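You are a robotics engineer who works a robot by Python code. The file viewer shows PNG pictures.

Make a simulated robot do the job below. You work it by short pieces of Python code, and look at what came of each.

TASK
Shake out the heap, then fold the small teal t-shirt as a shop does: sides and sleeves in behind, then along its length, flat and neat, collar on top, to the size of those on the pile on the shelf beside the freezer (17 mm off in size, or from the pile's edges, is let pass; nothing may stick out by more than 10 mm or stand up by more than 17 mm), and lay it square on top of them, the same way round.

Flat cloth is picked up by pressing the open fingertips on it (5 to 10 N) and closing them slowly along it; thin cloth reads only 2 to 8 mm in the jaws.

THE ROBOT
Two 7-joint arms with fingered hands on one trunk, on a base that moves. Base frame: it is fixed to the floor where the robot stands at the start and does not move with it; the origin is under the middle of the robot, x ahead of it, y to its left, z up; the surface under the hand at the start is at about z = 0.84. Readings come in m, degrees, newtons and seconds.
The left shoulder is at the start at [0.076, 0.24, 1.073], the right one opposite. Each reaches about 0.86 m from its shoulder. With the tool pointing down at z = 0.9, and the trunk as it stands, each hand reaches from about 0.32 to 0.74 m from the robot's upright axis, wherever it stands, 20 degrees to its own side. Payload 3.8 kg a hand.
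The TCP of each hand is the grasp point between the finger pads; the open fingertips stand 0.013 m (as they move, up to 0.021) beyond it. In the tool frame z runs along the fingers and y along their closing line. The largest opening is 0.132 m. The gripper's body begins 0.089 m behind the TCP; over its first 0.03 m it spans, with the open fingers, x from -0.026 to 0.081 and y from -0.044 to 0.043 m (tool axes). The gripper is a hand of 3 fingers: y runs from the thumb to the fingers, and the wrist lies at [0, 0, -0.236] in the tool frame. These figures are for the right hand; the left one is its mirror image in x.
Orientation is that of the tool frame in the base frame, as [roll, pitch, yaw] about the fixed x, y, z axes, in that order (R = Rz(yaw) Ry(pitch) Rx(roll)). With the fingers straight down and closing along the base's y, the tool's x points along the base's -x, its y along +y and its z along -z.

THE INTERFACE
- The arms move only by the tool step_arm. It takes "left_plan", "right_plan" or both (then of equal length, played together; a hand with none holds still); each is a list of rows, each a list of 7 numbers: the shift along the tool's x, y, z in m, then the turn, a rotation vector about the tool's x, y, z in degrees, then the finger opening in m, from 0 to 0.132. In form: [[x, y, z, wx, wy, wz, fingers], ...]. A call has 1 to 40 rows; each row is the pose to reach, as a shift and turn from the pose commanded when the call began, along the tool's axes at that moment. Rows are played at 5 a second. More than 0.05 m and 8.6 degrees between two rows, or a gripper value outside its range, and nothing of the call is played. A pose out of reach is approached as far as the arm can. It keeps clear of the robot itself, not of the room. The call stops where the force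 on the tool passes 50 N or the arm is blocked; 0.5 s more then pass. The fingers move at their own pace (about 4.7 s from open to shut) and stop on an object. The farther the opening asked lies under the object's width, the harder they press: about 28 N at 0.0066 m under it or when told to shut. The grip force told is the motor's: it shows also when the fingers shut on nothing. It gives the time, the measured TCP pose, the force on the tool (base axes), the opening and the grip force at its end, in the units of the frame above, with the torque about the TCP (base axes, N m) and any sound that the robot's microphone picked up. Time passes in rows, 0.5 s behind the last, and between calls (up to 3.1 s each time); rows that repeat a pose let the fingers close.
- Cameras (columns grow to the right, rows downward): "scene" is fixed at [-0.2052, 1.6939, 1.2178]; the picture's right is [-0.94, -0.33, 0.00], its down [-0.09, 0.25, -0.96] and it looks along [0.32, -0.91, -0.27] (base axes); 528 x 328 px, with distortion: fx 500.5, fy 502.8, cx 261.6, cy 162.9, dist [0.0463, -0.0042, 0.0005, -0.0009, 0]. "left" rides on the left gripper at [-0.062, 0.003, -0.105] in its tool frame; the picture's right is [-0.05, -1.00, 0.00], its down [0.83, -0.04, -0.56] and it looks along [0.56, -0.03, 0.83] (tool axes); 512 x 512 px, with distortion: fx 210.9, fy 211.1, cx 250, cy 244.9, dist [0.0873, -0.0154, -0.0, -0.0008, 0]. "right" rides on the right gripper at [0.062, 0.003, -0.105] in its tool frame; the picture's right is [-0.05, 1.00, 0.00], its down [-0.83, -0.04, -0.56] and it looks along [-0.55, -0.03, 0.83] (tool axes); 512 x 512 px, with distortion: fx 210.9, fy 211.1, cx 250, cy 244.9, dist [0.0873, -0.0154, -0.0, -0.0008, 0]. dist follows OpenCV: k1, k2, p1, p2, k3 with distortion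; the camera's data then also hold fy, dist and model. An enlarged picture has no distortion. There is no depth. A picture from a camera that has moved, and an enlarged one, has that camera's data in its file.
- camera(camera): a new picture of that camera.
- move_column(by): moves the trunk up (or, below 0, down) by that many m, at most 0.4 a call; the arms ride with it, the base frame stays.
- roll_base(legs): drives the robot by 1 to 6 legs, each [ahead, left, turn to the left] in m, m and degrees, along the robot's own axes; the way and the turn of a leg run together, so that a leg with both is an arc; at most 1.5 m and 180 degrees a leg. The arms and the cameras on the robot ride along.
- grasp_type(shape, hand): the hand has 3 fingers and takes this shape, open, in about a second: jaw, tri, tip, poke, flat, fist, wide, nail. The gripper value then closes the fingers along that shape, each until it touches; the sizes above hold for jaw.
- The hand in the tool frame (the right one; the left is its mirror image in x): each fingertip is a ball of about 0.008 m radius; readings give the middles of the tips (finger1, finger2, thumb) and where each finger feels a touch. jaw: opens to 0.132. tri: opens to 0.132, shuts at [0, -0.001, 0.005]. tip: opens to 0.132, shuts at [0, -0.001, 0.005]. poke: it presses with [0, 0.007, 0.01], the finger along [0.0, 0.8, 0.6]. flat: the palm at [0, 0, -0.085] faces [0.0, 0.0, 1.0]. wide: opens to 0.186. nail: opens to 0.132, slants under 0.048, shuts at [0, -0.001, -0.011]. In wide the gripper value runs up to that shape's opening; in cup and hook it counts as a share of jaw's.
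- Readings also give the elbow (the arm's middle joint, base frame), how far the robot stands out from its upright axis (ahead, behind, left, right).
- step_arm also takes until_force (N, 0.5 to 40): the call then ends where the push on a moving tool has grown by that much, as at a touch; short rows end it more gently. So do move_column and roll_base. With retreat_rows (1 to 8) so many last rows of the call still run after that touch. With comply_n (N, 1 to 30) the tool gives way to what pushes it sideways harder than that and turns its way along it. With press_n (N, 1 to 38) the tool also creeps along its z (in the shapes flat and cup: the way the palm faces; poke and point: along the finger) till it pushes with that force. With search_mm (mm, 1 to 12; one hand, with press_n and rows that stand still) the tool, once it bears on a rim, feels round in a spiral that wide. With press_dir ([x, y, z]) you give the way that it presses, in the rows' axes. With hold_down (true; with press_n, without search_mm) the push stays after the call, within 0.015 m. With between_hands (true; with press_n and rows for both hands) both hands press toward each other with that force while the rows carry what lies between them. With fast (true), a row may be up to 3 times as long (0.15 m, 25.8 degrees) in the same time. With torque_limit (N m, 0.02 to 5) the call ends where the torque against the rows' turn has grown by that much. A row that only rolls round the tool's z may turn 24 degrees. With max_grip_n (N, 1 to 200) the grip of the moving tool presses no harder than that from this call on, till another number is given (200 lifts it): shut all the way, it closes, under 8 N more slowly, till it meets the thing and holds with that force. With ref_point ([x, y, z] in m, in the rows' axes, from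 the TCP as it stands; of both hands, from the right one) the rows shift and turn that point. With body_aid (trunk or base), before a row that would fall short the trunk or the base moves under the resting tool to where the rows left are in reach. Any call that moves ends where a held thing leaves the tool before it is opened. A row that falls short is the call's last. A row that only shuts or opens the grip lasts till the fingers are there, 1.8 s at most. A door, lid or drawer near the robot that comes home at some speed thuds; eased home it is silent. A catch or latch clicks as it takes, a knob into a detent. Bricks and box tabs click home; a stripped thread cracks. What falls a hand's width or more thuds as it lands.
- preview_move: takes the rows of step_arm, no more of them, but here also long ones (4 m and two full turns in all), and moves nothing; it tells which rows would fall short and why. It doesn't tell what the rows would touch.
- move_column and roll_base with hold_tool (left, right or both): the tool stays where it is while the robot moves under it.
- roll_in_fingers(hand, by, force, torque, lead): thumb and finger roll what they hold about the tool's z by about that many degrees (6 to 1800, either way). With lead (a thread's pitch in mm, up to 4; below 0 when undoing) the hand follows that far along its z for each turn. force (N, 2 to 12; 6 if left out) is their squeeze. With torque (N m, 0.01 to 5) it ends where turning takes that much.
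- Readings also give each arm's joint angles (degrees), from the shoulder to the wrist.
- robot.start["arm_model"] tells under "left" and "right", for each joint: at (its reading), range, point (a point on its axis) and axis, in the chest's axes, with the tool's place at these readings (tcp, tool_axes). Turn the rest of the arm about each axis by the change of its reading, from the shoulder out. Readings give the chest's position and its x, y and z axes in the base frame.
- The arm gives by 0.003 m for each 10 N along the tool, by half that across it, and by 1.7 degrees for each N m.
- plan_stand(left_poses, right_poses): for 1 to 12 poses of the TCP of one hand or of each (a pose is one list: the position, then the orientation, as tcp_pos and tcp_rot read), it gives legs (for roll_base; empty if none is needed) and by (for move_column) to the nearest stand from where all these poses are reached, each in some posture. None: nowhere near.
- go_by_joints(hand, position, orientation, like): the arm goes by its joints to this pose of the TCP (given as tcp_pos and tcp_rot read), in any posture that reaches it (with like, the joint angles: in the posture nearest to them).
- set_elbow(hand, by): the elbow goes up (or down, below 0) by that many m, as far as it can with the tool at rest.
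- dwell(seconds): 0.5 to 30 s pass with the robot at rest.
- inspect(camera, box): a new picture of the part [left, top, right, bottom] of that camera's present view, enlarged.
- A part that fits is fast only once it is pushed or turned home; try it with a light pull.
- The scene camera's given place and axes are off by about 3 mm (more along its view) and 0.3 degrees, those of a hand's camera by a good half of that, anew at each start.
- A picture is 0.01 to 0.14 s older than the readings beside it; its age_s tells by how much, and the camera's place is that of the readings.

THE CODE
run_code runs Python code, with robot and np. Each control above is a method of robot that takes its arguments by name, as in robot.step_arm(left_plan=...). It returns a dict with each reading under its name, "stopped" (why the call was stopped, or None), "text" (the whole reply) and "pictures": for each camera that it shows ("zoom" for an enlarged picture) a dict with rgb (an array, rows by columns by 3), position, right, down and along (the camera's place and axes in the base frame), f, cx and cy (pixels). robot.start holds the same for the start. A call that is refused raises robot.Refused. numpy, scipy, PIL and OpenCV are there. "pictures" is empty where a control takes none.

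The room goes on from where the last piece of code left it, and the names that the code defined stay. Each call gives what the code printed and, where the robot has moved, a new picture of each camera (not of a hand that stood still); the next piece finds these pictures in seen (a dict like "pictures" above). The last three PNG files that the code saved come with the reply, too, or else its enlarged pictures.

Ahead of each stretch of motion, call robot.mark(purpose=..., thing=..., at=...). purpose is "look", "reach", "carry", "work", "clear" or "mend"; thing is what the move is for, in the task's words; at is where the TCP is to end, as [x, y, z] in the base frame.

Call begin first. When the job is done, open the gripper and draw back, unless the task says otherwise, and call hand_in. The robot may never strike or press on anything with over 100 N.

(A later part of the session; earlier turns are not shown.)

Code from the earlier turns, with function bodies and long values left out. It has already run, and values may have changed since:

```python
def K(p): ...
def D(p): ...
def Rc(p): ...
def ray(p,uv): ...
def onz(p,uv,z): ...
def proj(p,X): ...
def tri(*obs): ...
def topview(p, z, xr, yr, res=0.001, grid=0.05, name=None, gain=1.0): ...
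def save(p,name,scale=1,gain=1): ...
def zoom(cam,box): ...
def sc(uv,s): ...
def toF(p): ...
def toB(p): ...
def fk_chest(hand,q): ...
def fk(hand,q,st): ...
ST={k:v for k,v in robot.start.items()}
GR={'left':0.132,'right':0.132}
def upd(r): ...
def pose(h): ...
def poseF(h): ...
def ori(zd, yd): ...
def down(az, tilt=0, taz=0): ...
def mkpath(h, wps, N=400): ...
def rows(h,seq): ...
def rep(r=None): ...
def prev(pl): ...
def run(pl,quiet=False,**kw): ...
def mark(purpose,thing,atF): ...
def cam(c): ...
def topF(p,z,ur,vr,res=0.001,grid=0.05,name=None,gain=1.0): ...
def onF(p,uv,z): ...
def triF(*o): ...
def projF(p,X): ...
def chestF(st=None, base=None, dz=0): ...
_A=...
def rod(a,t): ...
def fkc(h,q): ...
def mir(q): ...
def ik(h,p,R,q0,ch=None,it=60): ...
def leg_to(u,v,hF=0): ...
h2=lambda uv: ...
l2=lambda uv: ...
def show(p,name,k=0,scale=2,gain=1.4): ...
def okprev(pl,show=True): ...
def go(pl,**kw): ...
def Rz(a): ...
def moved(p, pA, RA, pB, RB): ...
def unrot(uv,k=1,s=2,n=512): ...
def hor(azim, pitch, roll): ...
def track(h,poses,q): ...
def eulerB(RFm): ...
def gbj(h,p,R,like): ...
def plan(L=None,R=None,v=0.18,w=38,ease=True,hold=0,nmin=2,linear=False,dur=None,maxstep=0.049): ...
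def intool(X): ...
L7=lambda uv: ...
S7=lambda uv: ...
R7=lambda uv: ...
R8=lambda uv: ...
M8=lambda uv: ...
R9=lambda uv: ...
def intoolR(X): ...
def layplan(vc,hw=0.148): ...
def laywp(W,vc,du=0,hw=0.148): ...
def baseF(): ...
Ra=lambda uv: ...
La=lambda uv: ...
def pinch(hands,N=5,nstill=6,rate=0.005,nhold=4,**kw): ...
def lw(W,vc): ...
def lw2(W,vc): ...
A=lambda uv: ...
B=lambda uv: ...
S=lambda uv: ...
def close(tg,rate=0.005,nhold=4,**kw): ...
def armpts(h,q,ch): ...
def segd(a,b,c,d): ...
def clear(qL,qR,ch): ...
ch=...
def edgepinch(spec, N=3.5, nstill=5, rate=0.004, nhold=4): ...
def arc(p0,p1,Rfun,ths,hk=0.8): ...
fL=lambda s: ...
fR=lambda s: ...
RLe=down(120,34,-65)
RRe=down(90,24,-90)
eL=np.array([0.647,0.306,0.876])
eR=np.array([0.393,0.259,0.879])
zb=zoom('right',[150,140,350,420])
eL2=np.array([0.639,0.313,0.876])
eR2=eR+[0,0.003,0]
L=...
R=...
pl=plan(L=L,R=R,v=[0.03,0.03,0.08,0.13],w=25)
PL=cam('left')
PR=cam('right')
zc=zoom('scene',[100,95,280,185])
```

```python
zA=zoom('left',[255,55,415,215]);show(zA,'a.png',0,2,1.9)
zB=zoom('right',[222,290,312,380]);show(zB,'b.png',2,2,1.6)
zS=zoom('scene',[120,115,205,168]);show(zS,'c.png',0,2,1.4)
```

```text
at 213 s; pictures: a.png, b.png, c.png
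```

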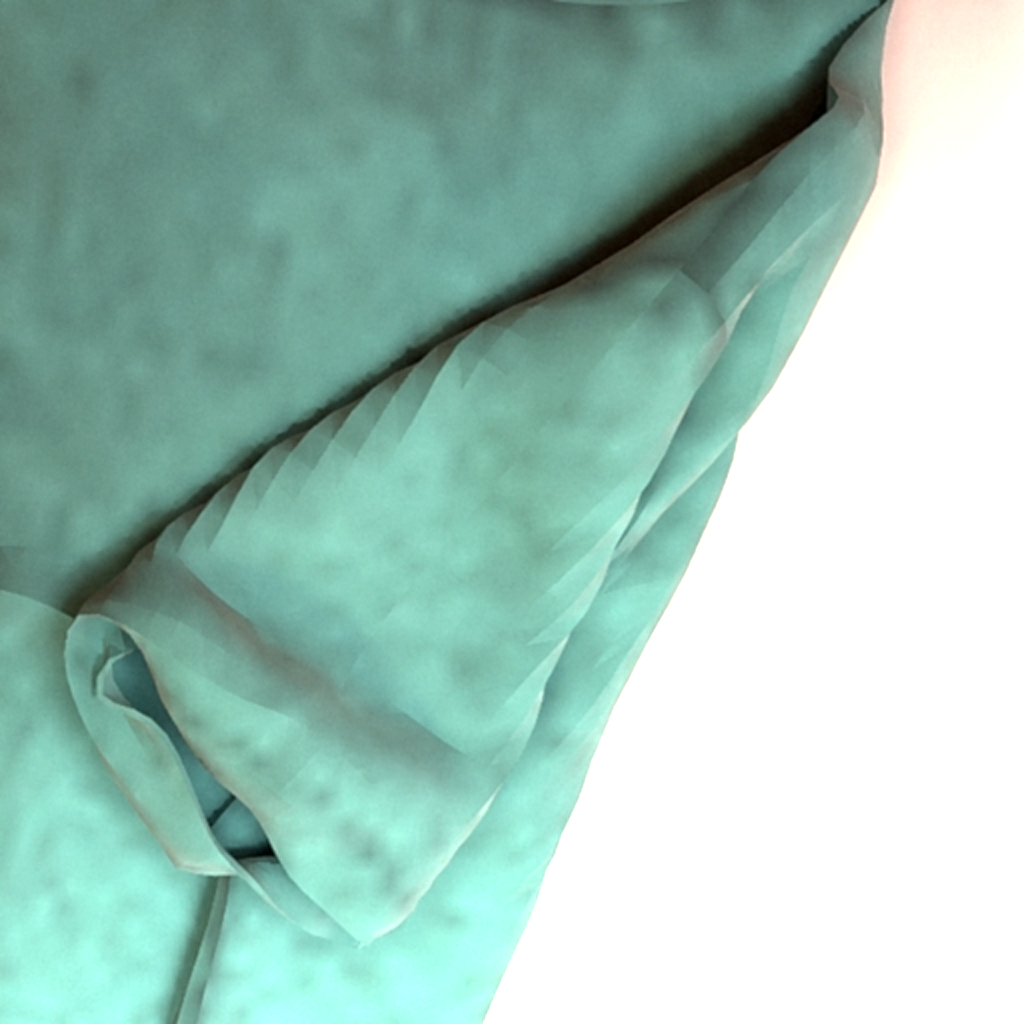

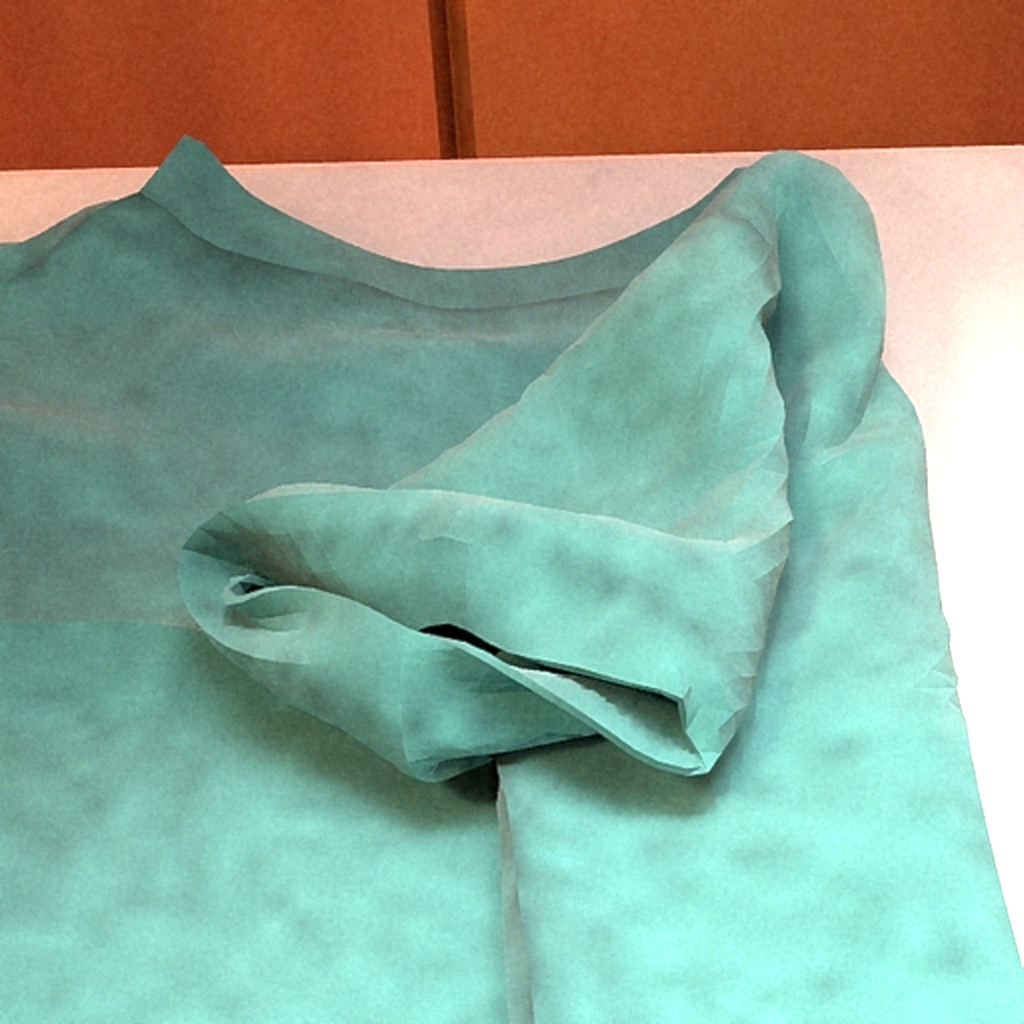

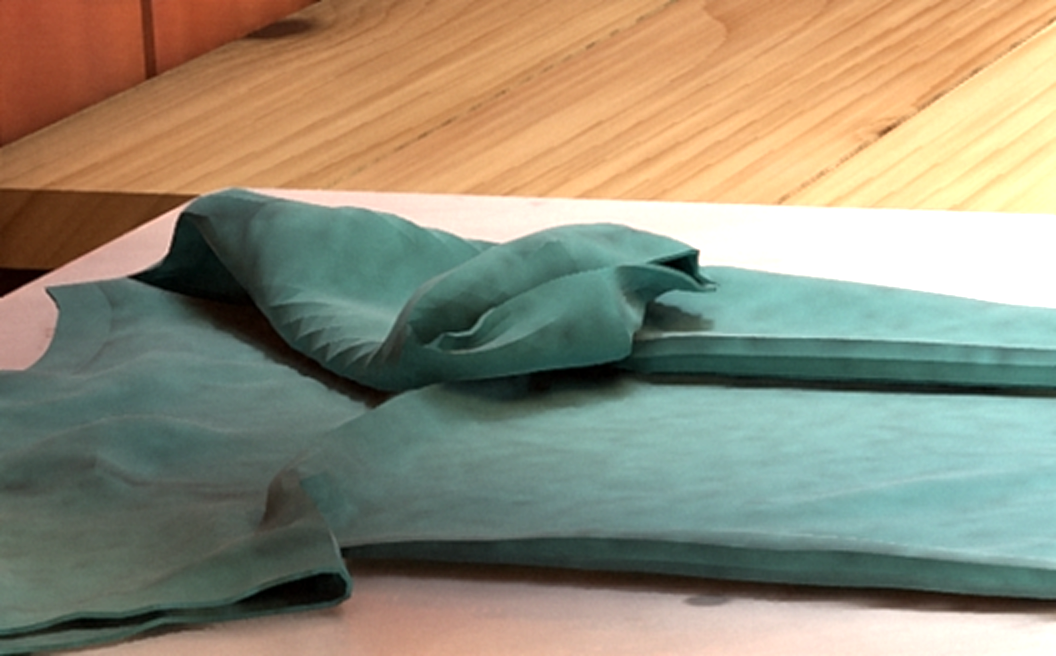

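```python
A=lambda uv:(zA,unrot(uv,0));B=lambda uv:(zB,unrot(uv,2));S=lambda uv:(zS,sc(uv,2))
for nm,o in [('corner low',[A((362,946)),B((705,772)),S((716,286))]),('corner up',[A((415,905)),B((685,698)),S((696,252))]),
             ('underarm',[A((176,867)),B((410,770)),S((632,357))]),('held',[A((68,640)),B((182,555)),S((395,360))]),
             ('seam mid',[A((520,770)),B((785,535))]),('loop top',[A((845,100)),B((780,155)),S((225,190))]),
             ('flap edge',[A((228,880)),B((502,765))]),('neck L',[B((188,135)),S((50,287))])]:
    X,e=triF(*o);print(nm,X,e)
print(onF(zA,[unrot(uv,0) for uv in((362,946),(415,905),(500,790),(540,700),(270,850))],0.872))
```

```text
corner low [0.6054 0.2381 0.8735] [0.0017, 0.0008, 0.0015]
corner up [0.6141 0.237  0.881 ] [0.0048, 0.0031, 0.0048]
underarm [0.6133 0.2809 0.8669] [0.0005, 0.0022, 0.0023]
held [0.6554 0.3167 0.8744] [0.0039, 0.0028, 0.0038]
seam mid [0.6481 0.2247 0.882 ] [0.0016, 0.0016]
loop top [0.7465 0.2189 0.889 ] [0.0062, 0.0014, 0.0055]
flap edge [0.6139 0.2687 0.8688] [0.0018, 0.0018]
neck L [0.746  0.318  0.8904] [0.0044, 0.0044]
[[0.6062 0.239  0.872 ]
 [0.6166 0.231  0.872 ]
 [0.642  0.2229 0.872 ]
 [0.6596 0.2223 0.872 ]
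 [0.6218 0.2653 0.872 ]]
at 213 s; pictures: none, as the robot has not moved
```

```python
g=np.array([0.624,0.236,0.877]);Rg=down(85,0)
pl=plan(L=[(g+[0,0.01,0.06],Rg,0.034),(g,Rg,0.034)],v=[0.13,0.06],hold=1)
mark('mend','right sleeve of the t-shirt',g)
r=go(pl)
za=zoom('left',[140,130,360,350]);show(za,'a.png',0,1.5,1.9)
zB2=zoom('right',[222,290,312,380]);show(zB2,'b.png',2,1.5,1.6)
zc=zoom('scene',[120,115,205,168]);show(zc,'c.png',0,2,1.4)
```

```text
left F [0.6249 0.2357 0.8766] z [ 0. -0. -1.] y [ 0.08  1.   -0.  ] w 0.0333 ff 0.1 f [0.3, -0.3, 0.7] q [93.2, 71.5, -55.7, 87.3, -91.0, 95.9, -28.1]
right F [0.3849 0.2497 0.9997] z [ 0. -0. -1.] y [ 0.  1. -0.] w 0.0307 ff 0.1 f [-0.4, -0.2, 0.4] q [142.1, 10.8, -75.5, 74.5, 112.5, -91.4, -24.4]
stopped: None t 215.6
at 216 s; pictures: scene, left, a.png, b.png, c.png
```

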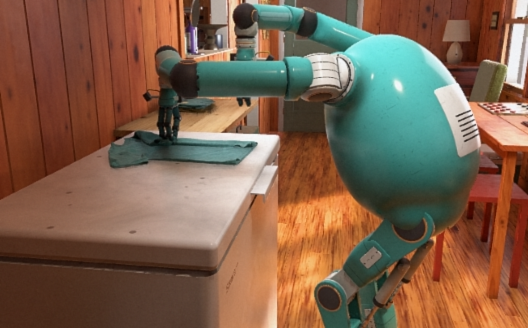

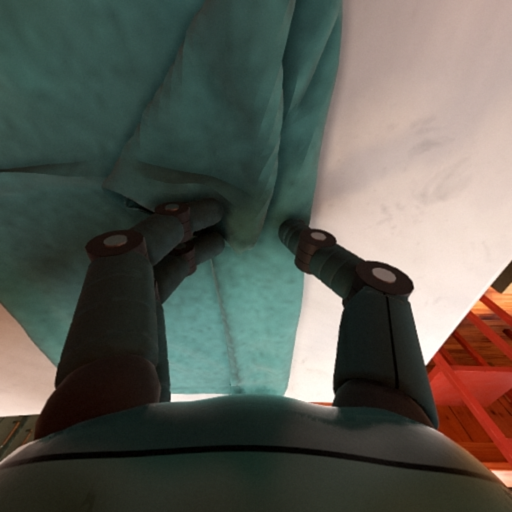

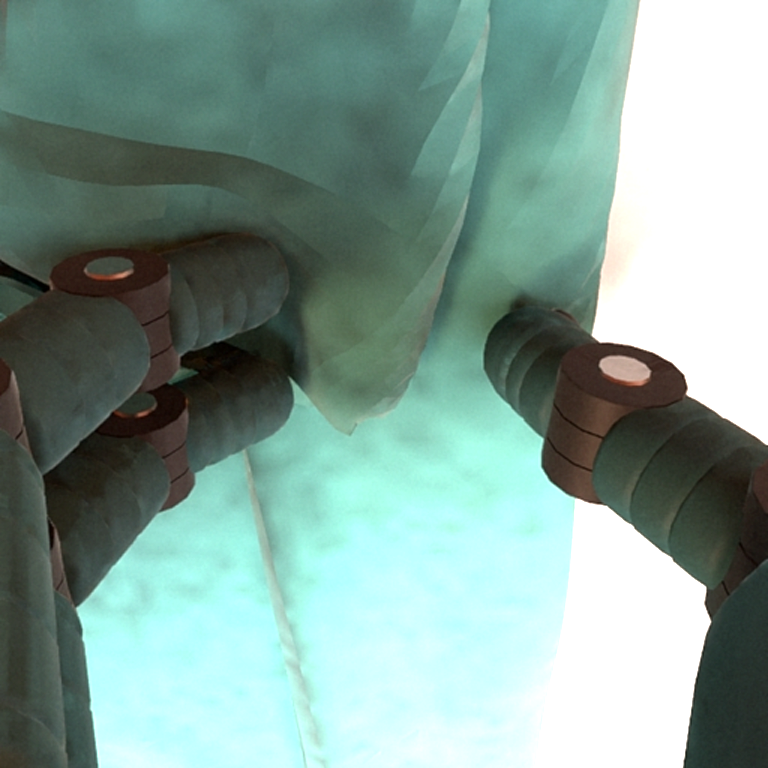

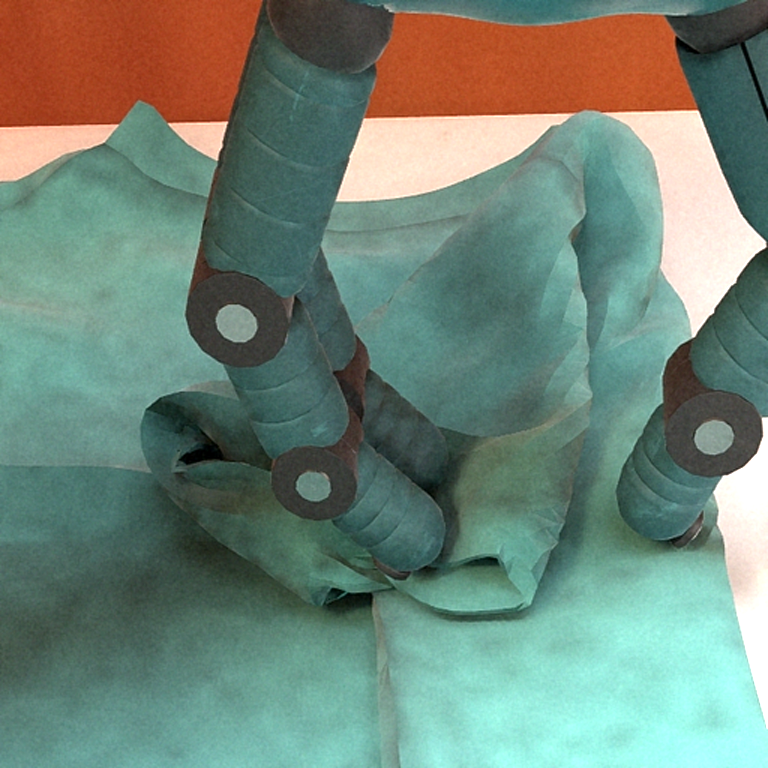

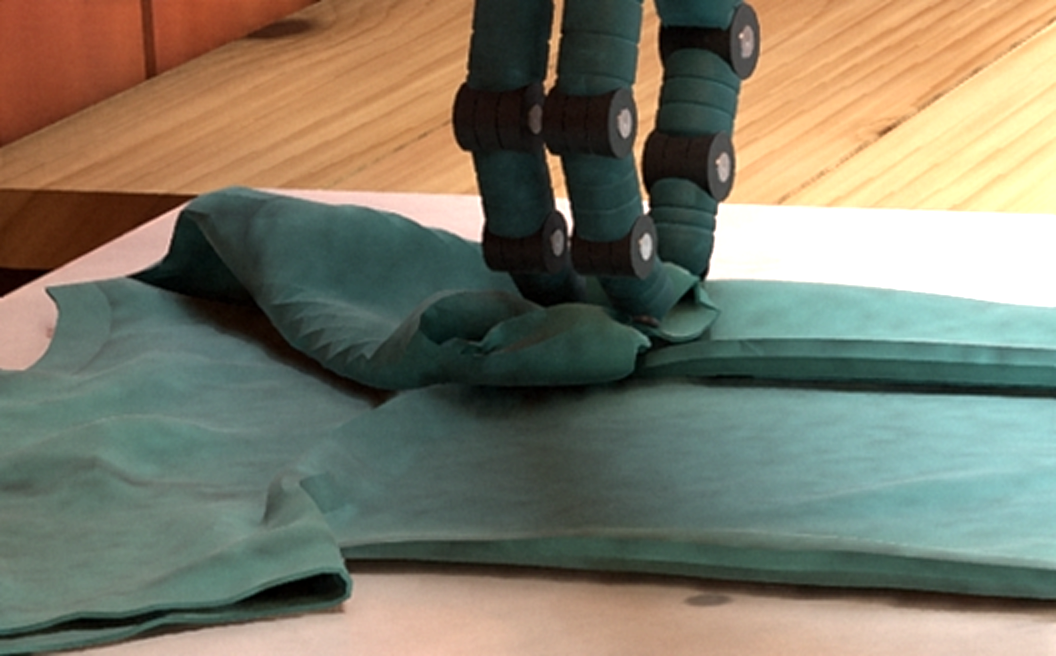

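```python
g2=g+[0.001,0.005,0.001]
r=close({'left':(g2,Rg)},rate=0.004)
print(ST['left_grip_width'])
L=[([0.63,0.252,0.915],down(75,4,-120)),([0.648,0.29,0.932],down(58,10,-120))]
pl=plan(L=L,v=0.06,w=25)
mark('mend','right sleeve of the t-shirt',L[-1][0])
r=go(pl)
zB2=zoom('right',[222,280,322,380]);show(zB2,'b.png',2,1.5,1.6)
zc=zoom('scene',[110,105,215,170]);show(zc,'c.png',0,2,1.4)
```

```text
left F [0.6251 0.2412 0.8783] z [ 0.  0. -1.] y [0.09 1.   0.  ] w 0.0048 ff 28.0 f [0.0, -0.3, 0.8] q [93.0, 72.3, -55.5, 87.7, -90.8, 96.2, -28.7]
right F [0.3849 0.2497 0.9997] z [ 0. -0. -1.] y [ 0.  1. -0.] w 0.0307 ff 0.1 f [-0.4, -0.4, 0.0] q [142.1, 10.8, -75.5, 74.5, 112.5, -91.4, -24.4]
stopped: None t 218.8
0.0048
left F [0.6479 0.2897 0.9319] z [-0.08 -0.15 -0.99] y [ 0.52  0.84 -0.17] w 0.0048 ff 28.2 f [0.2, -0.2, 0.5] q [91.6, 79.5, -48.7, 79.7, -80.5, 98.2, -68.1]
right F [0.3849 0.2497 0.9997] z [ 0. -0. -1.] y [ 0.  1. -0.] w 0.0307 ff 0.1 f [-0.4, -0.2, 0.2] q [142.1, 10.8, -75.5, 74.5, 112.5, -91.4, -24.4]
stopped: None t 220.9
at 221 s; pictures: scene, left, b.png, c.png
```

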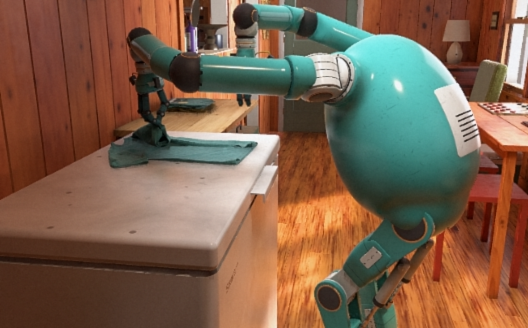

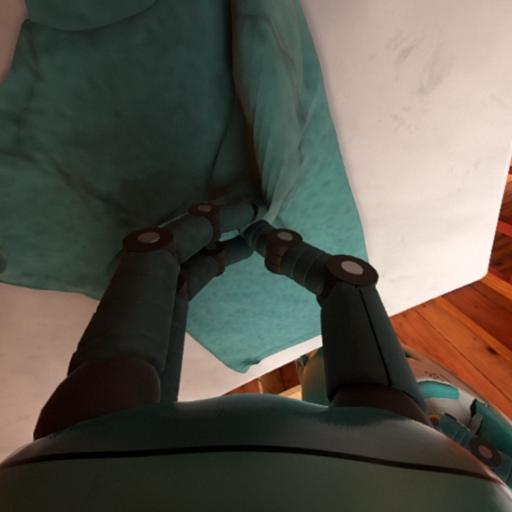

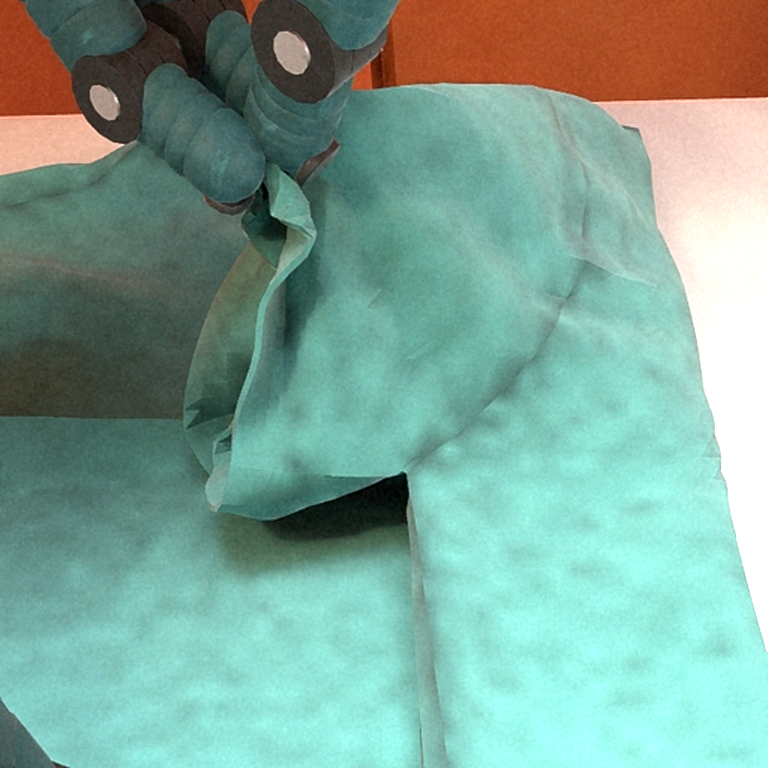

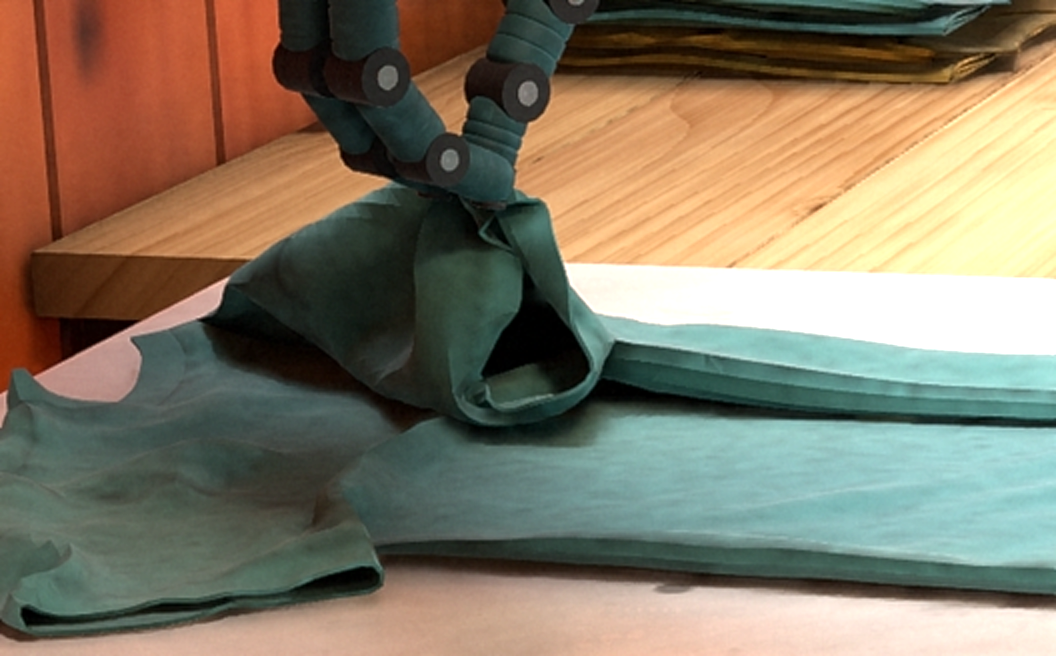

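```python
Re=down(35,22,-135);e=np.array([0.683,0.332,0.873])
L=[([0.672,0.32,0.91],down(42,17,-130)),(e,Re)]
pl=plan(L=L,v=0.06,w=25)
mark('mend','right sleeve of the t-shirt',e)
r=go(pl)
zB2=zoom('right',[222,280,322,380]);show(zB2,'b.png',2,1.5,1.6)
zc=zoom('scene',[110,105,215,170]);show(zc,'c.png',0,2,1.4)
```

```text
left F [0.6828 0.332  0.8731] z [-0.27 -0.26 -0.93] y [ 0.77  0.52 -0.37] w 0.0048 ff 28.1 f [-0.3, 0.2, 1.4] q [86.7, 73.2, -47.6, 54.1, -76.0, 100.8, -112.3]
right F [0.3849 0.2497 0.9997] z [ 0. -0. -1.] y [ 0.  1. -0.] w 0.0307 ff 0.0 f [-0.3, -0.3, 0.4] q [142.2, 10.8, -75.5, 74.5, 112.5, -91.4, -24.4]
stopped: None t 223.3
at 223 s; pictures: scene, left, b.png, c.png
```

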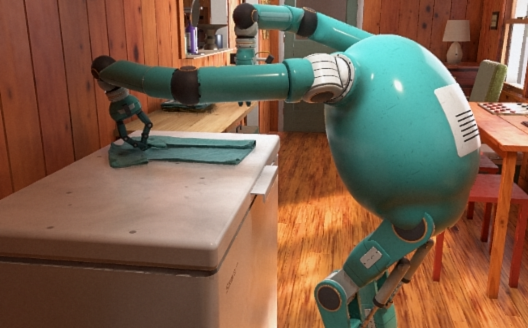

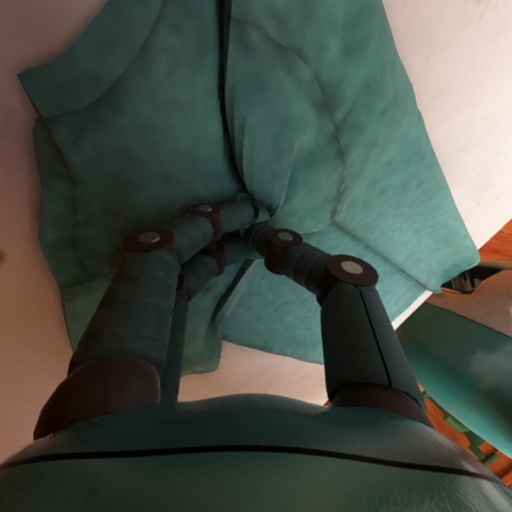

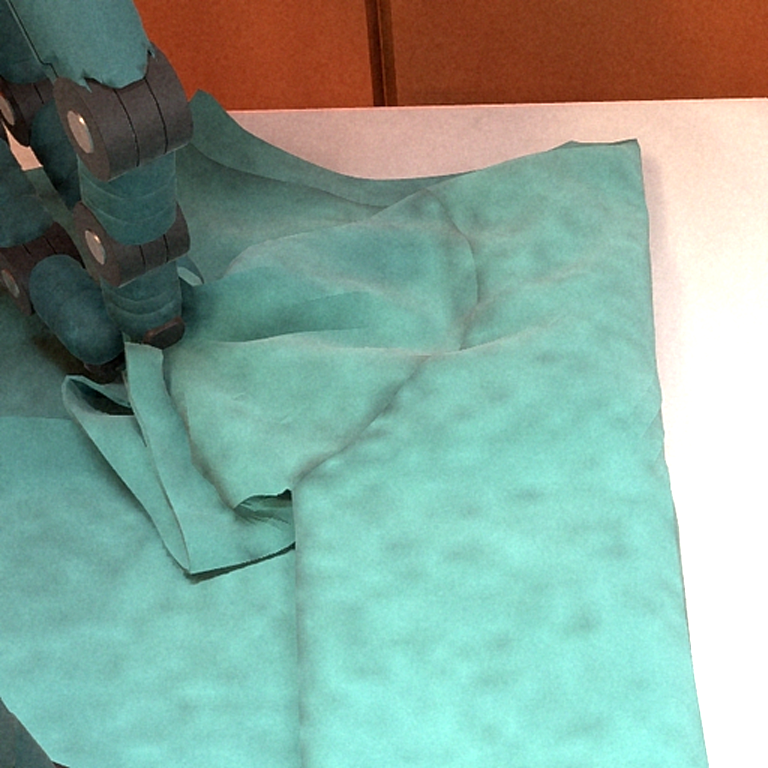

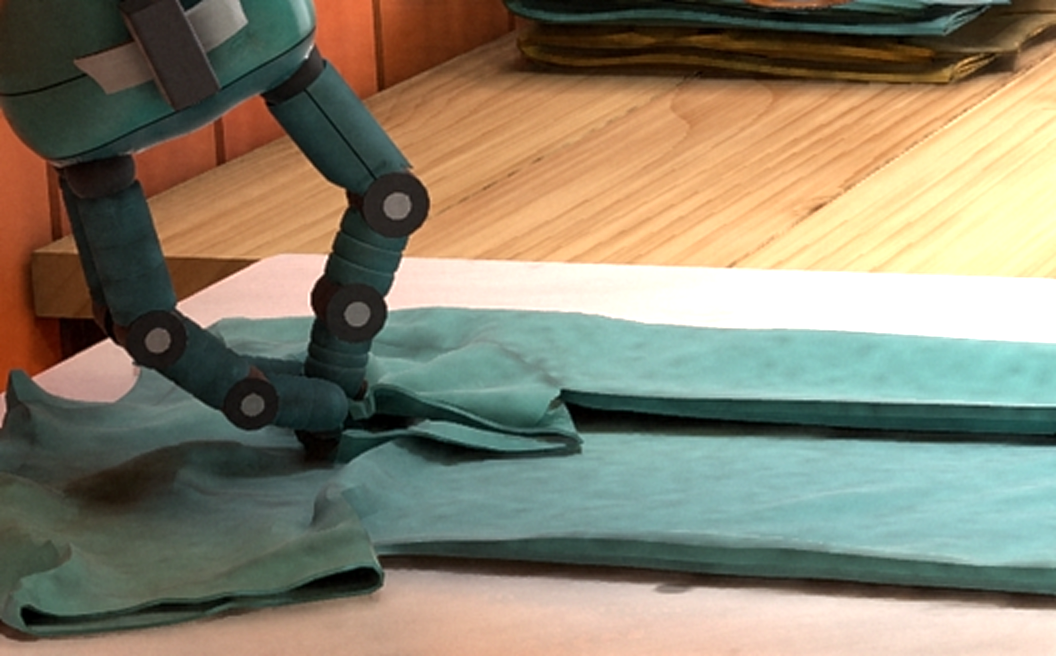

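```python
print(poseF('left')); print(poseF('right')); print(baseF()); print(GR)
```

```text
(array([0.6828, 0.332 , 0.8731]), array([[-0.581 ,  0.769 , -0.2667],
       [ 0.8115,  0.522 , -0.2627],
       [-0.0628, -0.369 , -0.9273]]))
(array([0.3849, 0.2497, 0.9997]), array([[-1.    ,  0.    ,  0.0017],
       [-0.    ,  1.    , -0.0035],
       [-0.0017, -0.0035, -1.    ]]))
[ -0.0227   0.2444 -29.6   ]
{'left': 0.0, 'right': 0.032}
at 223 s; pictures: none, as the robot has not moved
```

```python
p,R=poseF('left')
mark('clear','t-shirt sleeve',[0.64,0.42,0.99])
pl={'left':[(p+np.array([0,0,0.006*(i+1)/5]),R,0.005+0.021*(i+1)/5) for i in range(5)]+[(p+np.array([0,0,0.008]),R,0.028)]}
r=run(pl)
zl=cam('left');show(zl,'a.png',0)
```

```text
left F [0.6828 0.3317 0.8815] z [-0.27 -0.26 -0.93] y [ 0.77  0.52 -0.37] w 0.0266 ff 0.1 f [0.1, 0.0, 1.3] q [87.5, 73.5, -47.5, 54.3, -76.1, 101.6, -111.9]
right F [0.3849 0.2497 0.9997] z [ 0. -0. -1.] y [ 0.  1. -0.] w 0.0307 ff 0.0 f [-0.4, -0.4, 0.2] q [142.1, 10.8, -75.5, 74.5, 112.5, -91.4, -24.5]
stopped: None t 224.9
at 225 s; pictures: scene, left, a.png
```

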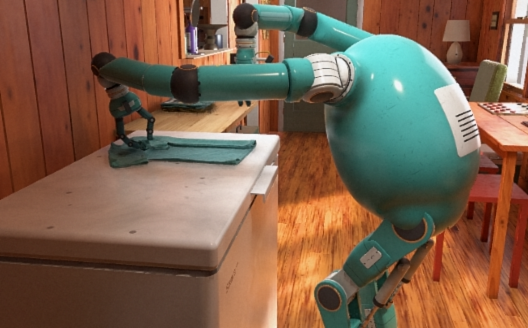

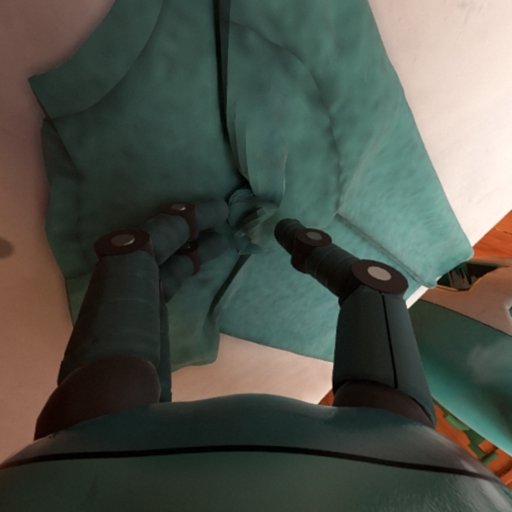

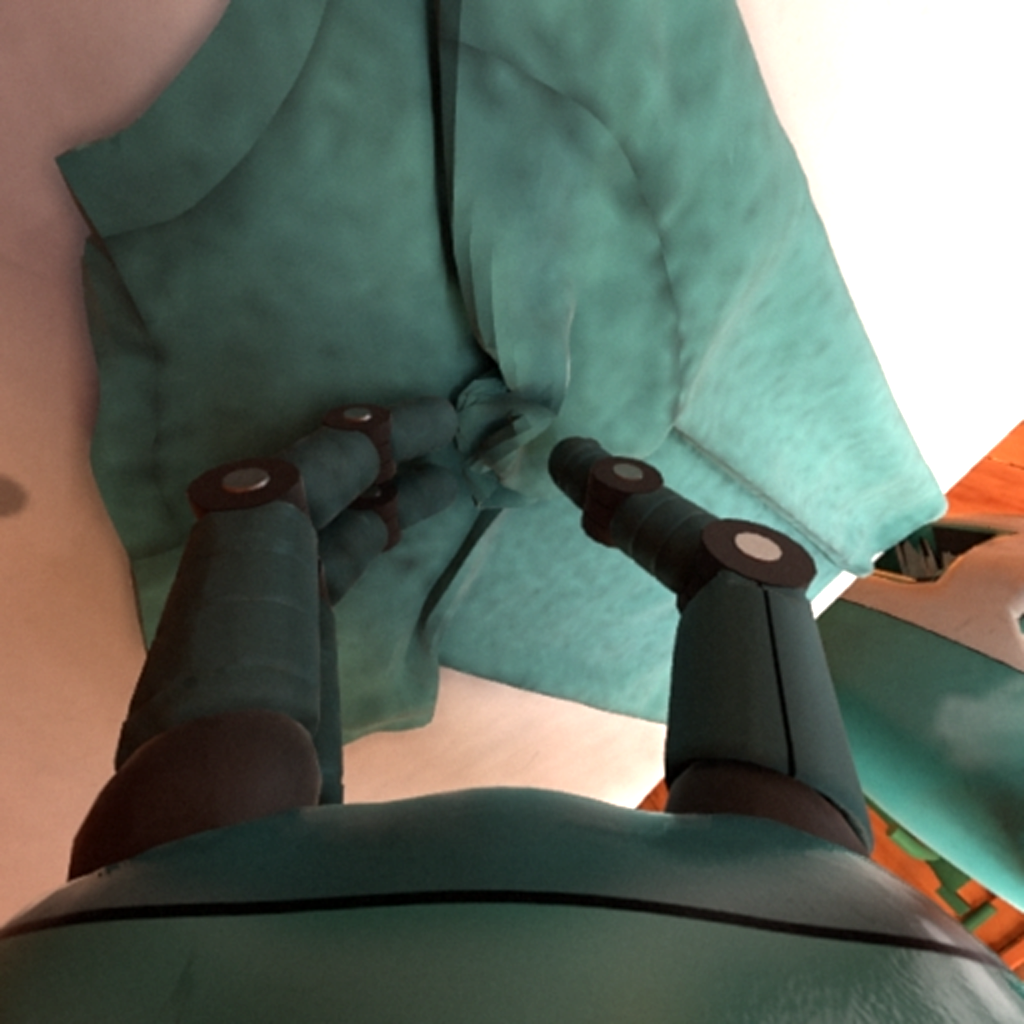

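```python
vf=0.374
def evalstand(base,far0,far1,near0,near1,RfL,RfR,verbose=False):
    global ch
    ch=chestF(base=base)
    ths=[0,45,90,135,180]
    aL=arc(far0,far1,RfL,ths);aR=arc(near0,near1,RfR,ths)
    qL=np.array(ST['left_joint angles']);qR=np.array(ST['right_joint angles'])
    worst=0;cl=9;mL=999;mR=999
    for (pl_,Rl),(pr_,Rr_) in zip(aL,aR):
        qL,e1,r1,el1=ik('left',pl_,Rl,qL,ch);qR,e2,r2,el2=ik('right',pr_,Rr_,qR,ch)
        c=clear(qL,qR,ch);cl=min(cl,c);worst=max(worst,e1,e2)
        mL=min(mL,np.min(np.minimum(qL-_A['left'][3][:,0],_A['left'][3][:,1]-qL)));mR=min(mR,np.min(np.minimum(qR-_A['right'][3][:,0],_A['right'][3][:,1]-qR)))
        if verbose: print(qL.round(0),qR.round(0),round(e1,3),round(e2,3),round(c,3))
    print(base,'worst',round(worst,4),'clear',round(cl,3),'margins',round(mL),round(mR))
RfL=lambda s: down(90,26*max(0,(s-0.3)/0.7),90)
RfR=lambda s: down(90,24*max(0,(s-0.3)/0.7),90)
for b in [tuple(baseF()),(-0.015,0.33,-20),(-0.015,0.33,-10),(-0.015,0.38,-15),(-0.015,0.30,0),(-0.015,0.36,0)]:
    evalstand(b,[0.692,0.508,0.86],[0.692,0.236,0.875],[0.395,0.441,0.865],[0.395,0.305,0.878],RfL,RfR,verbose=True)
```

```text
[ 82.  97. -64.  73. -78.  83. -63.] [147. -22. -90.  44. 121. -75. -28.] 0.0 0.024 0.134
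[106.  96. -78.  73. -77.  92. -59.] [151. -22. -90.  38. 126. -80. -32.] 0.0 0.01 0.13
[126.  83. -96.  70. -77.  97. -48.] [141.  -9. -79.  56. 113. -80. -26.] 0.0 0.0 0.141
[ 129.   63. -106.   59.  -75.   97.  -41.] [129.   5. -75.  75. 105. -75. -23.] 0.0 0.0 0.15
[ 122.   48. -110.   47.  -77.   97.  -40.] [119.  11. -74.  83.  99. -69. -24.] 0.0 0.0 0.146
(np.float64(-0.022667568850108698), np.float64(0.2443913691651683), np.float64(-29.6)) worst 0.0237 clear 0.13 margins 18 1
[102.  74. -75.  68. -83.  86. -53.] [132.  -0. -83.  70. 103. -81. -14.] 0.0 0.0 0.183
[119.  71. -87.  65. -76.  91. -51.] [134.   5. -81.  74. 105. -84. -14.] 0.0 0.0 0.182
[ 130.   52. -101.   49.  -70.   96.  -48.] [130.  18. -78.  87. 105. -81. -13.] 0.0 0.0 0.176
[126.  22. -96.  11. -82. 104. -57.] [122.  30. -75.  99. 102. -75. -16.] 0.009 0.0 0.098
[120.  15. -96.  11. -89. 100. -51.] [112.  37. -73. 104.  99. -68. -20.] 0.031 0.0 0.103
(-0.015, 0.33, -20) worst 0.0308 clear 0.098 margins 9 23
[110.  55. -81.  52. -82.  87. -59.] [129.  12. -85.  81. 102. -80.  -5.] 0.0 0.0 0.18
[123.  51. -92.  46. -72.  91. -59.] [132.  17. -82.  85. 105. -83.  -5.] 0.0 0.0 0.169
[128.  24. -95.  11. -76. 101. -66.] [128.  30. -79.  98. 104. -80.  -5.] 0.004 0.0 0.095
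[128.  12. -95.  11. -82.  99. -57.] [120.  43. -76. 109. 102. -73.  -8.] 0.036 0.0 0.1
[123.   5. -95.  11. -90.  96. -51.] [110.  50. -73. 114.  97. -65. -13.] 0.058 0.0 0.102
(-0.015, 0.33, -10) worst 0.0578 clear 0.095 margins 9 30
[109.  59. -81.  59. -82.  86. -52.] [129.  15. -85.  86. 101. -80.  -8.] 0.0 0.0 0.209
[123.  55. -92.  52. -72.  90. -52.] [131.  20. -83.  89. 105. -83.  -9.] 0.0 0.0 0.2
[128.  25. -95.  11. -75. 102. -62.] [128.  33. -79. 100. 105. -80. -11.] 0.002 0.0 0.114
[128.  14. -95.  11. -81. 100. -53.] [120.  45. -76. 108. 104. -74. -16.] 0.039 0.0 0.118
[122.   7. -95.  11. -89.  97. -48.] [109.  51. -73. 112. 100. -67. -22.] 0.063 0.0 0.118
(-0.015, 0.38, -15) worst 0.0632 clear 0.114 margins 9 32
[115.  28. -79.  12. -86.  90. -81.] [128.  19. -86.  86. 102. -80.   3.] 0.0 0.0 0.084
[123.  26. -76.  11. -88.  97. -78.] [130.  24. -84.  90. 105. -83.   2.] 0.005 0.0 0.079
[129.  16. -83.  11. -87.  98. -68.] [127.  37. -80. 103. 104. -79.   3.] 0.025 0.0 0.085
[130.   5. -88.  11. -88.  96. -59.] [119.  51. -76. 115. 100. -72.   1.] 0.053 0.0 0.088
[124.  -2. -90.  11. -95.  93. -54.] [108.  58. -74. 122.  94. -63.  -3.] 0.074 0.0 0.09
(-0.015, 0.3, 0) worst 0.0739 clear 0.079 margins 9 22
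[116.  22. -72.  11. -93.  90. -76.] [126.  30. -87.  98. 101. -79.   4.] 0.004 0.0 0.108
[124.  20. -72.  11. -92.  96. -73.] [129.  34. -84. 101. 104. -81.   3.] 0.011 0.0 0.106
[130.  11. -80.  11. -88.  97. -63.] [126.  48. -80. 112. 104. -78.   1.] 0.037 0.0 0.109
[131.   1. -87.  11. -88.  95. -55.] [117.  62. -76. 122. 102. -72.  -4.] 0.072 0.0 0.108
[126.  -6. -89.  11. -95.  92. -50.] [105.  69. -72. 126.  97. -63. -11.] 0.095 0.0 0.108
(-0.015, 0.36, 0) worst 0.0951 clear 0.106 margins 9 18
at 225 s; pictures: none, as the robot has not moved
```

```python
RfL=lambda s: down(90,26*max(0,(s-0.3)/0.7),70)
for b in [(-0.02,0.29,-29.6),(-0.02,0.31,-29.6),(-0.02,0.33,-29.6),(-0.018,0.30,-25)]:
    evalstand(b,[0.692,0.508,0.86],[0.692,0.236,0.875],[0.395,0.441,0.865],[0.395,0.305,0.878],RfL,RfR,verbose=True)
```

```text
[ 85.  94. -64.  76. -80.  84. -56.] [140. -22. -82.  41. 108. -83. -29.] 0.0 0.0 0.147
[109.  93. -80.  75. -77.  92. -53.] [142. -15. -79.  48. 109. -86. -27.] 0.0 0.0 0.149
[127.  79. -96.  72. -78.  95. -42.] [136.  -0. -76.  68. 106. -82. -23.] 0.0 0.0 0.17
[ 129.   60. -104.   63.  -78.   94.  -34.] [126.  12. -74.  82. 103. -76. -23.] 0.0 0.0 0.182
[ 123.   46. -107.   54.  -83.   92.  -30.] [116.  18. -73.  89.  99. -70. -25.] 0.0 0.0 0.169
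(-0.02, 0.29, -29.6) worst 0.0 clear 0.147 margins 20 1
[ 89.  93. -68.  77. -80.  84. -54.] [138. -17. -82.  49. 107. -83. -26.] 0.0 0.0 0.157
[112.  91. -83.  75. -77.  91. -51.] [140. -11. -79.  55. 108. -85. -25.] 0.0 0.0 0.159
[128.  76. -97.  70. -77.  95. -41.] [134.   3. -76.  72. 106. -82. -22.] 0.0 0.0 0.18
[ 129.   56. -105.   59.  -77.   94.  -35.] [125.  15. -74.  85. 103. -76. -23.] 0.0 0.0 0.183
[ 123.   42. -107.   48.  -82.   93.  -32.] [115.  21. -73.  91. 100. -70. -27.] 0.0 0.0 0.163
(-0.02, 0.31, -29.6) worst 0.0 clear 0.157 margins 20 6
[ 91.  91. -69.  77. -81.  84. -52.] [136. -12. -82.  56. 105. -82. -24.] 0.0 0.0 0.168
[113.  88. -84.  75. -76.  91. -49.] [138.  -7. -80.  60. 107. -85. -24.] 0.0 0.0 0.17
[129.  73. -98.  68. -76.  94. -40.] [133.   6. -76.  75. 106. -82. -22.] 0.0 0.0 0.189
[ 129.   52. -105.   54.  -76.   95.  -35.] [125.  18. -74.  87. 104. -77. -24.] 0.0 0.0 0.181
[ 122.   37. -107.   41.  -82.   94.  -34.] [114.  24. -73.  93. 101. -70. -28.] 0.0 0.0 0.155
(-0.02, 0.33, -29.6) worst 0.0 clear 0.155 margins 20 11
[ 95.  86. -70.  73. -82.  85. -55.] [136. -13. -83.  54. 105. -82. -22.] 0.0 0.0 0.16
[113.  84. -82.  71. -78.  92. -52.] [138.  -7. -80.  59. 107. -85. -21.] 0.0 0.0 0.161
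[129.  69. -98.  66. -76.  94. -43.] [133.   7. -76.  76. 105. -82. -18.] 0.0 0.0 0.179
[ 130.   49. -104.   53.  -76.   94.  -38.] [124.  19. -74.  89. 102. -76. -19.] 0.0 0.0 0.171
[ 122.   34. -106.   40.  -82.   93.  -36.] [114.  25. -73.  96.  98. -69. -22.] 0.0 0.0 0.146
(-0.018, 0.3, -25) worst 0.0 clear 0.146 margins 21 10
at 225 s; pictures: none, as the robot has not moved
```

```python
p,R=poseF('left');pr,Rr=poseF('right')
mark('reach','left side and sleeve of the t-shirt',[0.68,0.508,0.97])
pl=plan(L=[(p+np.array([0.003,0.005,0.04]),R,0.033),([0.675,0.432,0.975],down(90),0.033)],R=[(pr+np.array([0,0.02,-0.005]),Rr,0.033),([0.39,0.355,0.96],down(90),0.033)])
r=go(pl)
lg=leg_to(-0.02,0.32,-29.6);print(lg)
r=upd(robot.roll_base(legs=[lg]));rep(r);print(baseF())
pL=cam('left');pR=cam('right')
topF(pL,0.853,(0.30,0.85),(0.10,0.60),0.0006,0.05,'a.png',1.3)
topF(pR,0.859,(0.30,0.85),(0.10,0.60),0.0006,0.05,'b.png',1.3)
```

```text
left F [0.6753 0.4324 0.974 ] z [ 0.   -0.01 -1.  ] y [-0.    1.   -0.01] w 0.0311 ff 0.0 f [0.4, -0.5, 0.7] q [92.9, 93.0, -51.7, 76.5, -83.2, 102.8, -51.2]
right F [0.3903 0.3551 0.9604] z [-0.    0.01 -1.  ] y [0.   1.   0.01] w 0.0311 ff 0.0 f [-0.3, -0.1, 0.5] q [145.3, -9.2, -76.0, 52.7, 111.6, -89.7, -26.7]
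stopped: None t 227.7
[-0.03502683065515922, 0.06705894507478272, 0.0]
left F [0.6768 0.5089 0.9741] z [ 0.   -0.01 -1.  ] y [-0.    1.   -0.01] w 0.0311 ff 0.0 f [0.1, -0.1, 0.7] q [92.9, 93.0, -51.7, 76.5, -83.2, 102.9, -51.3]
right F [0.3922 0.4308 0.9604] z [-0.    0.01 -1.  ] y [-0.    1.    0.01] w 0.0311 ff 0.1 f [-0.1, 0.1, 0.4] q [145.3, -9.2, -76.0, 52.8, 111.6, -89.7, -26.7]
stopped: None t 229.3
[ -0.0214   0.3212 -29.5   ]
at 229 s; pictures: scene, right, left, a.png, b.png
```

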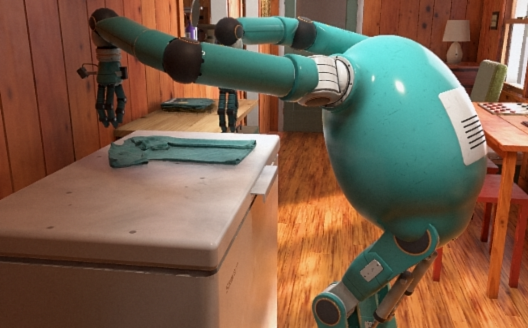

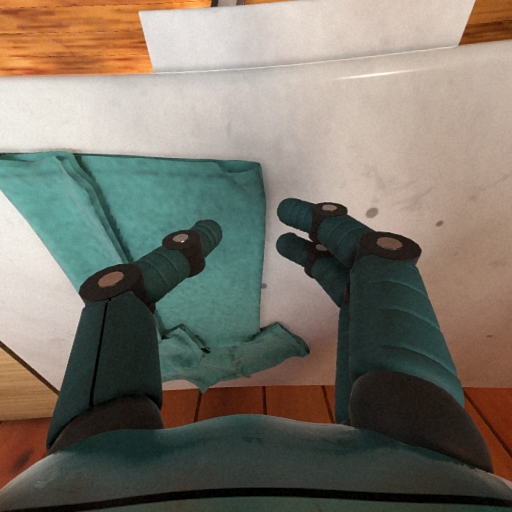

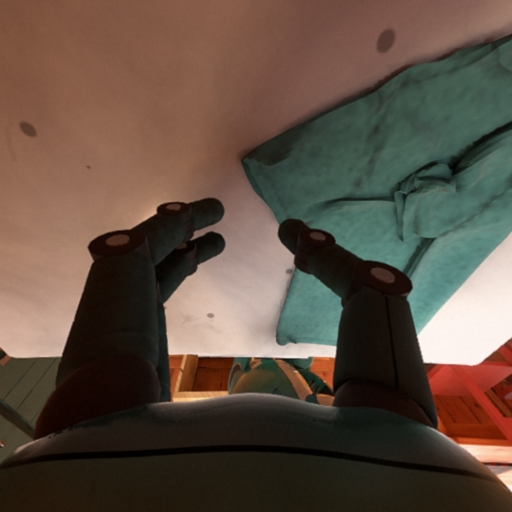

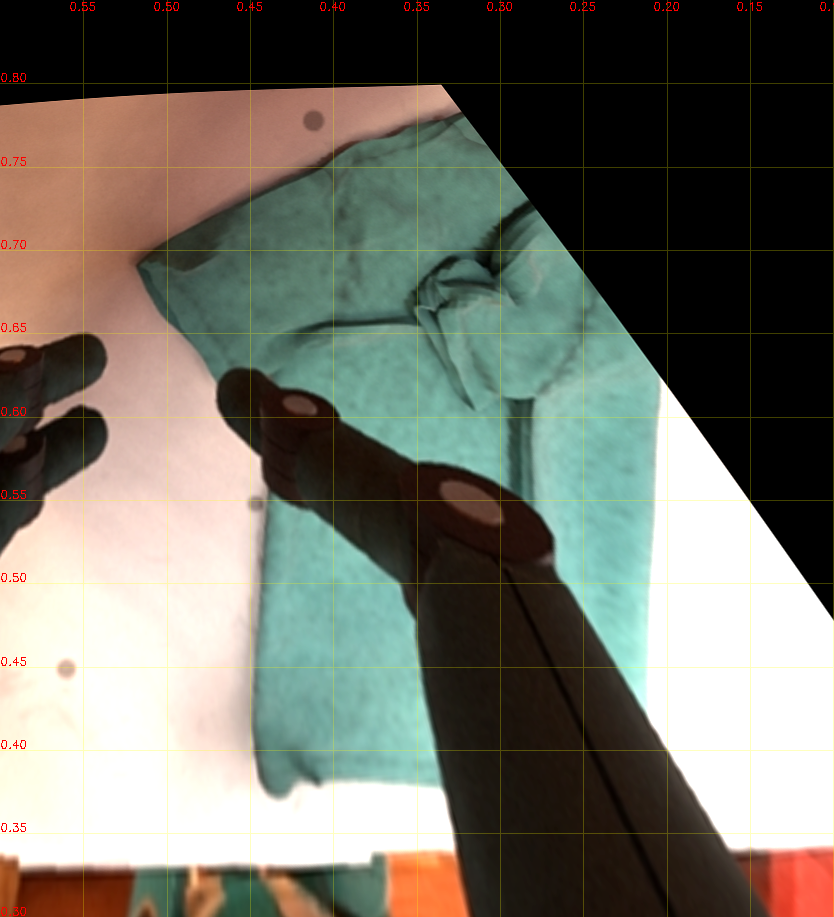

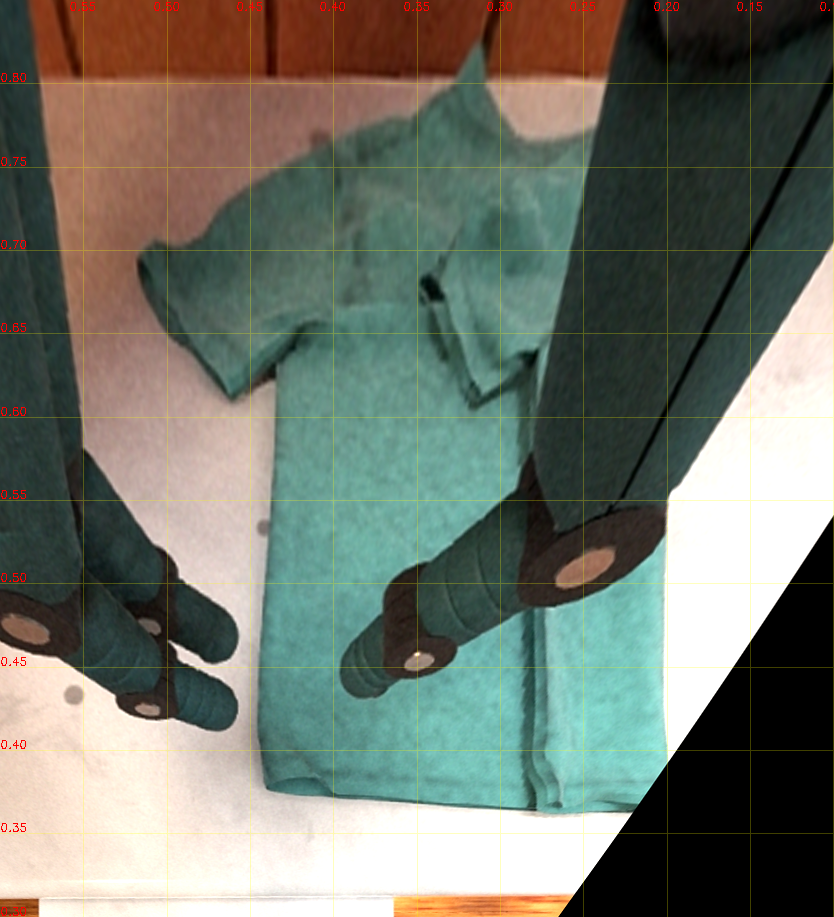

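```python
mark('reach','left cuff corner and hem edge of the t-shirt',[0.690,0.509,0.866])
pl=plan(L=[([0.690,0.509,0.870],down(90),0.033)],R=[([0.400,0.444,0.875],down(90),0.033)],v=0.14,hold=1)
r=go(pl)
pL=cam('left');pR=cam('right')
show(pL,'a.png',2);show(pR,'b.png',2)
```

```text
left F [0.6903 0.5087 0.87  ] z [-0.  0. -1.] y [-0.  1.  0.] w 0.0311 ff 0.1 f [0.2, -0.4, 0.8] q [81.7, 89.9, -54.4, 76.5, -84.4, 89.3, -52.4]
right F [0.4    0.4437 0.8754] z [-0.    0.01 -1.  ] y [-0.    1.    0.01] w 0.0311 ff 0.1 f [0.0, 0.0, -0.1] q [137.9, -15.5, -82.1, 49.4, 107.5, -83.0, -27.4]
stopped: None t 231.4
at 232 s; pictures: scene, right, left, a.png, b.png
```

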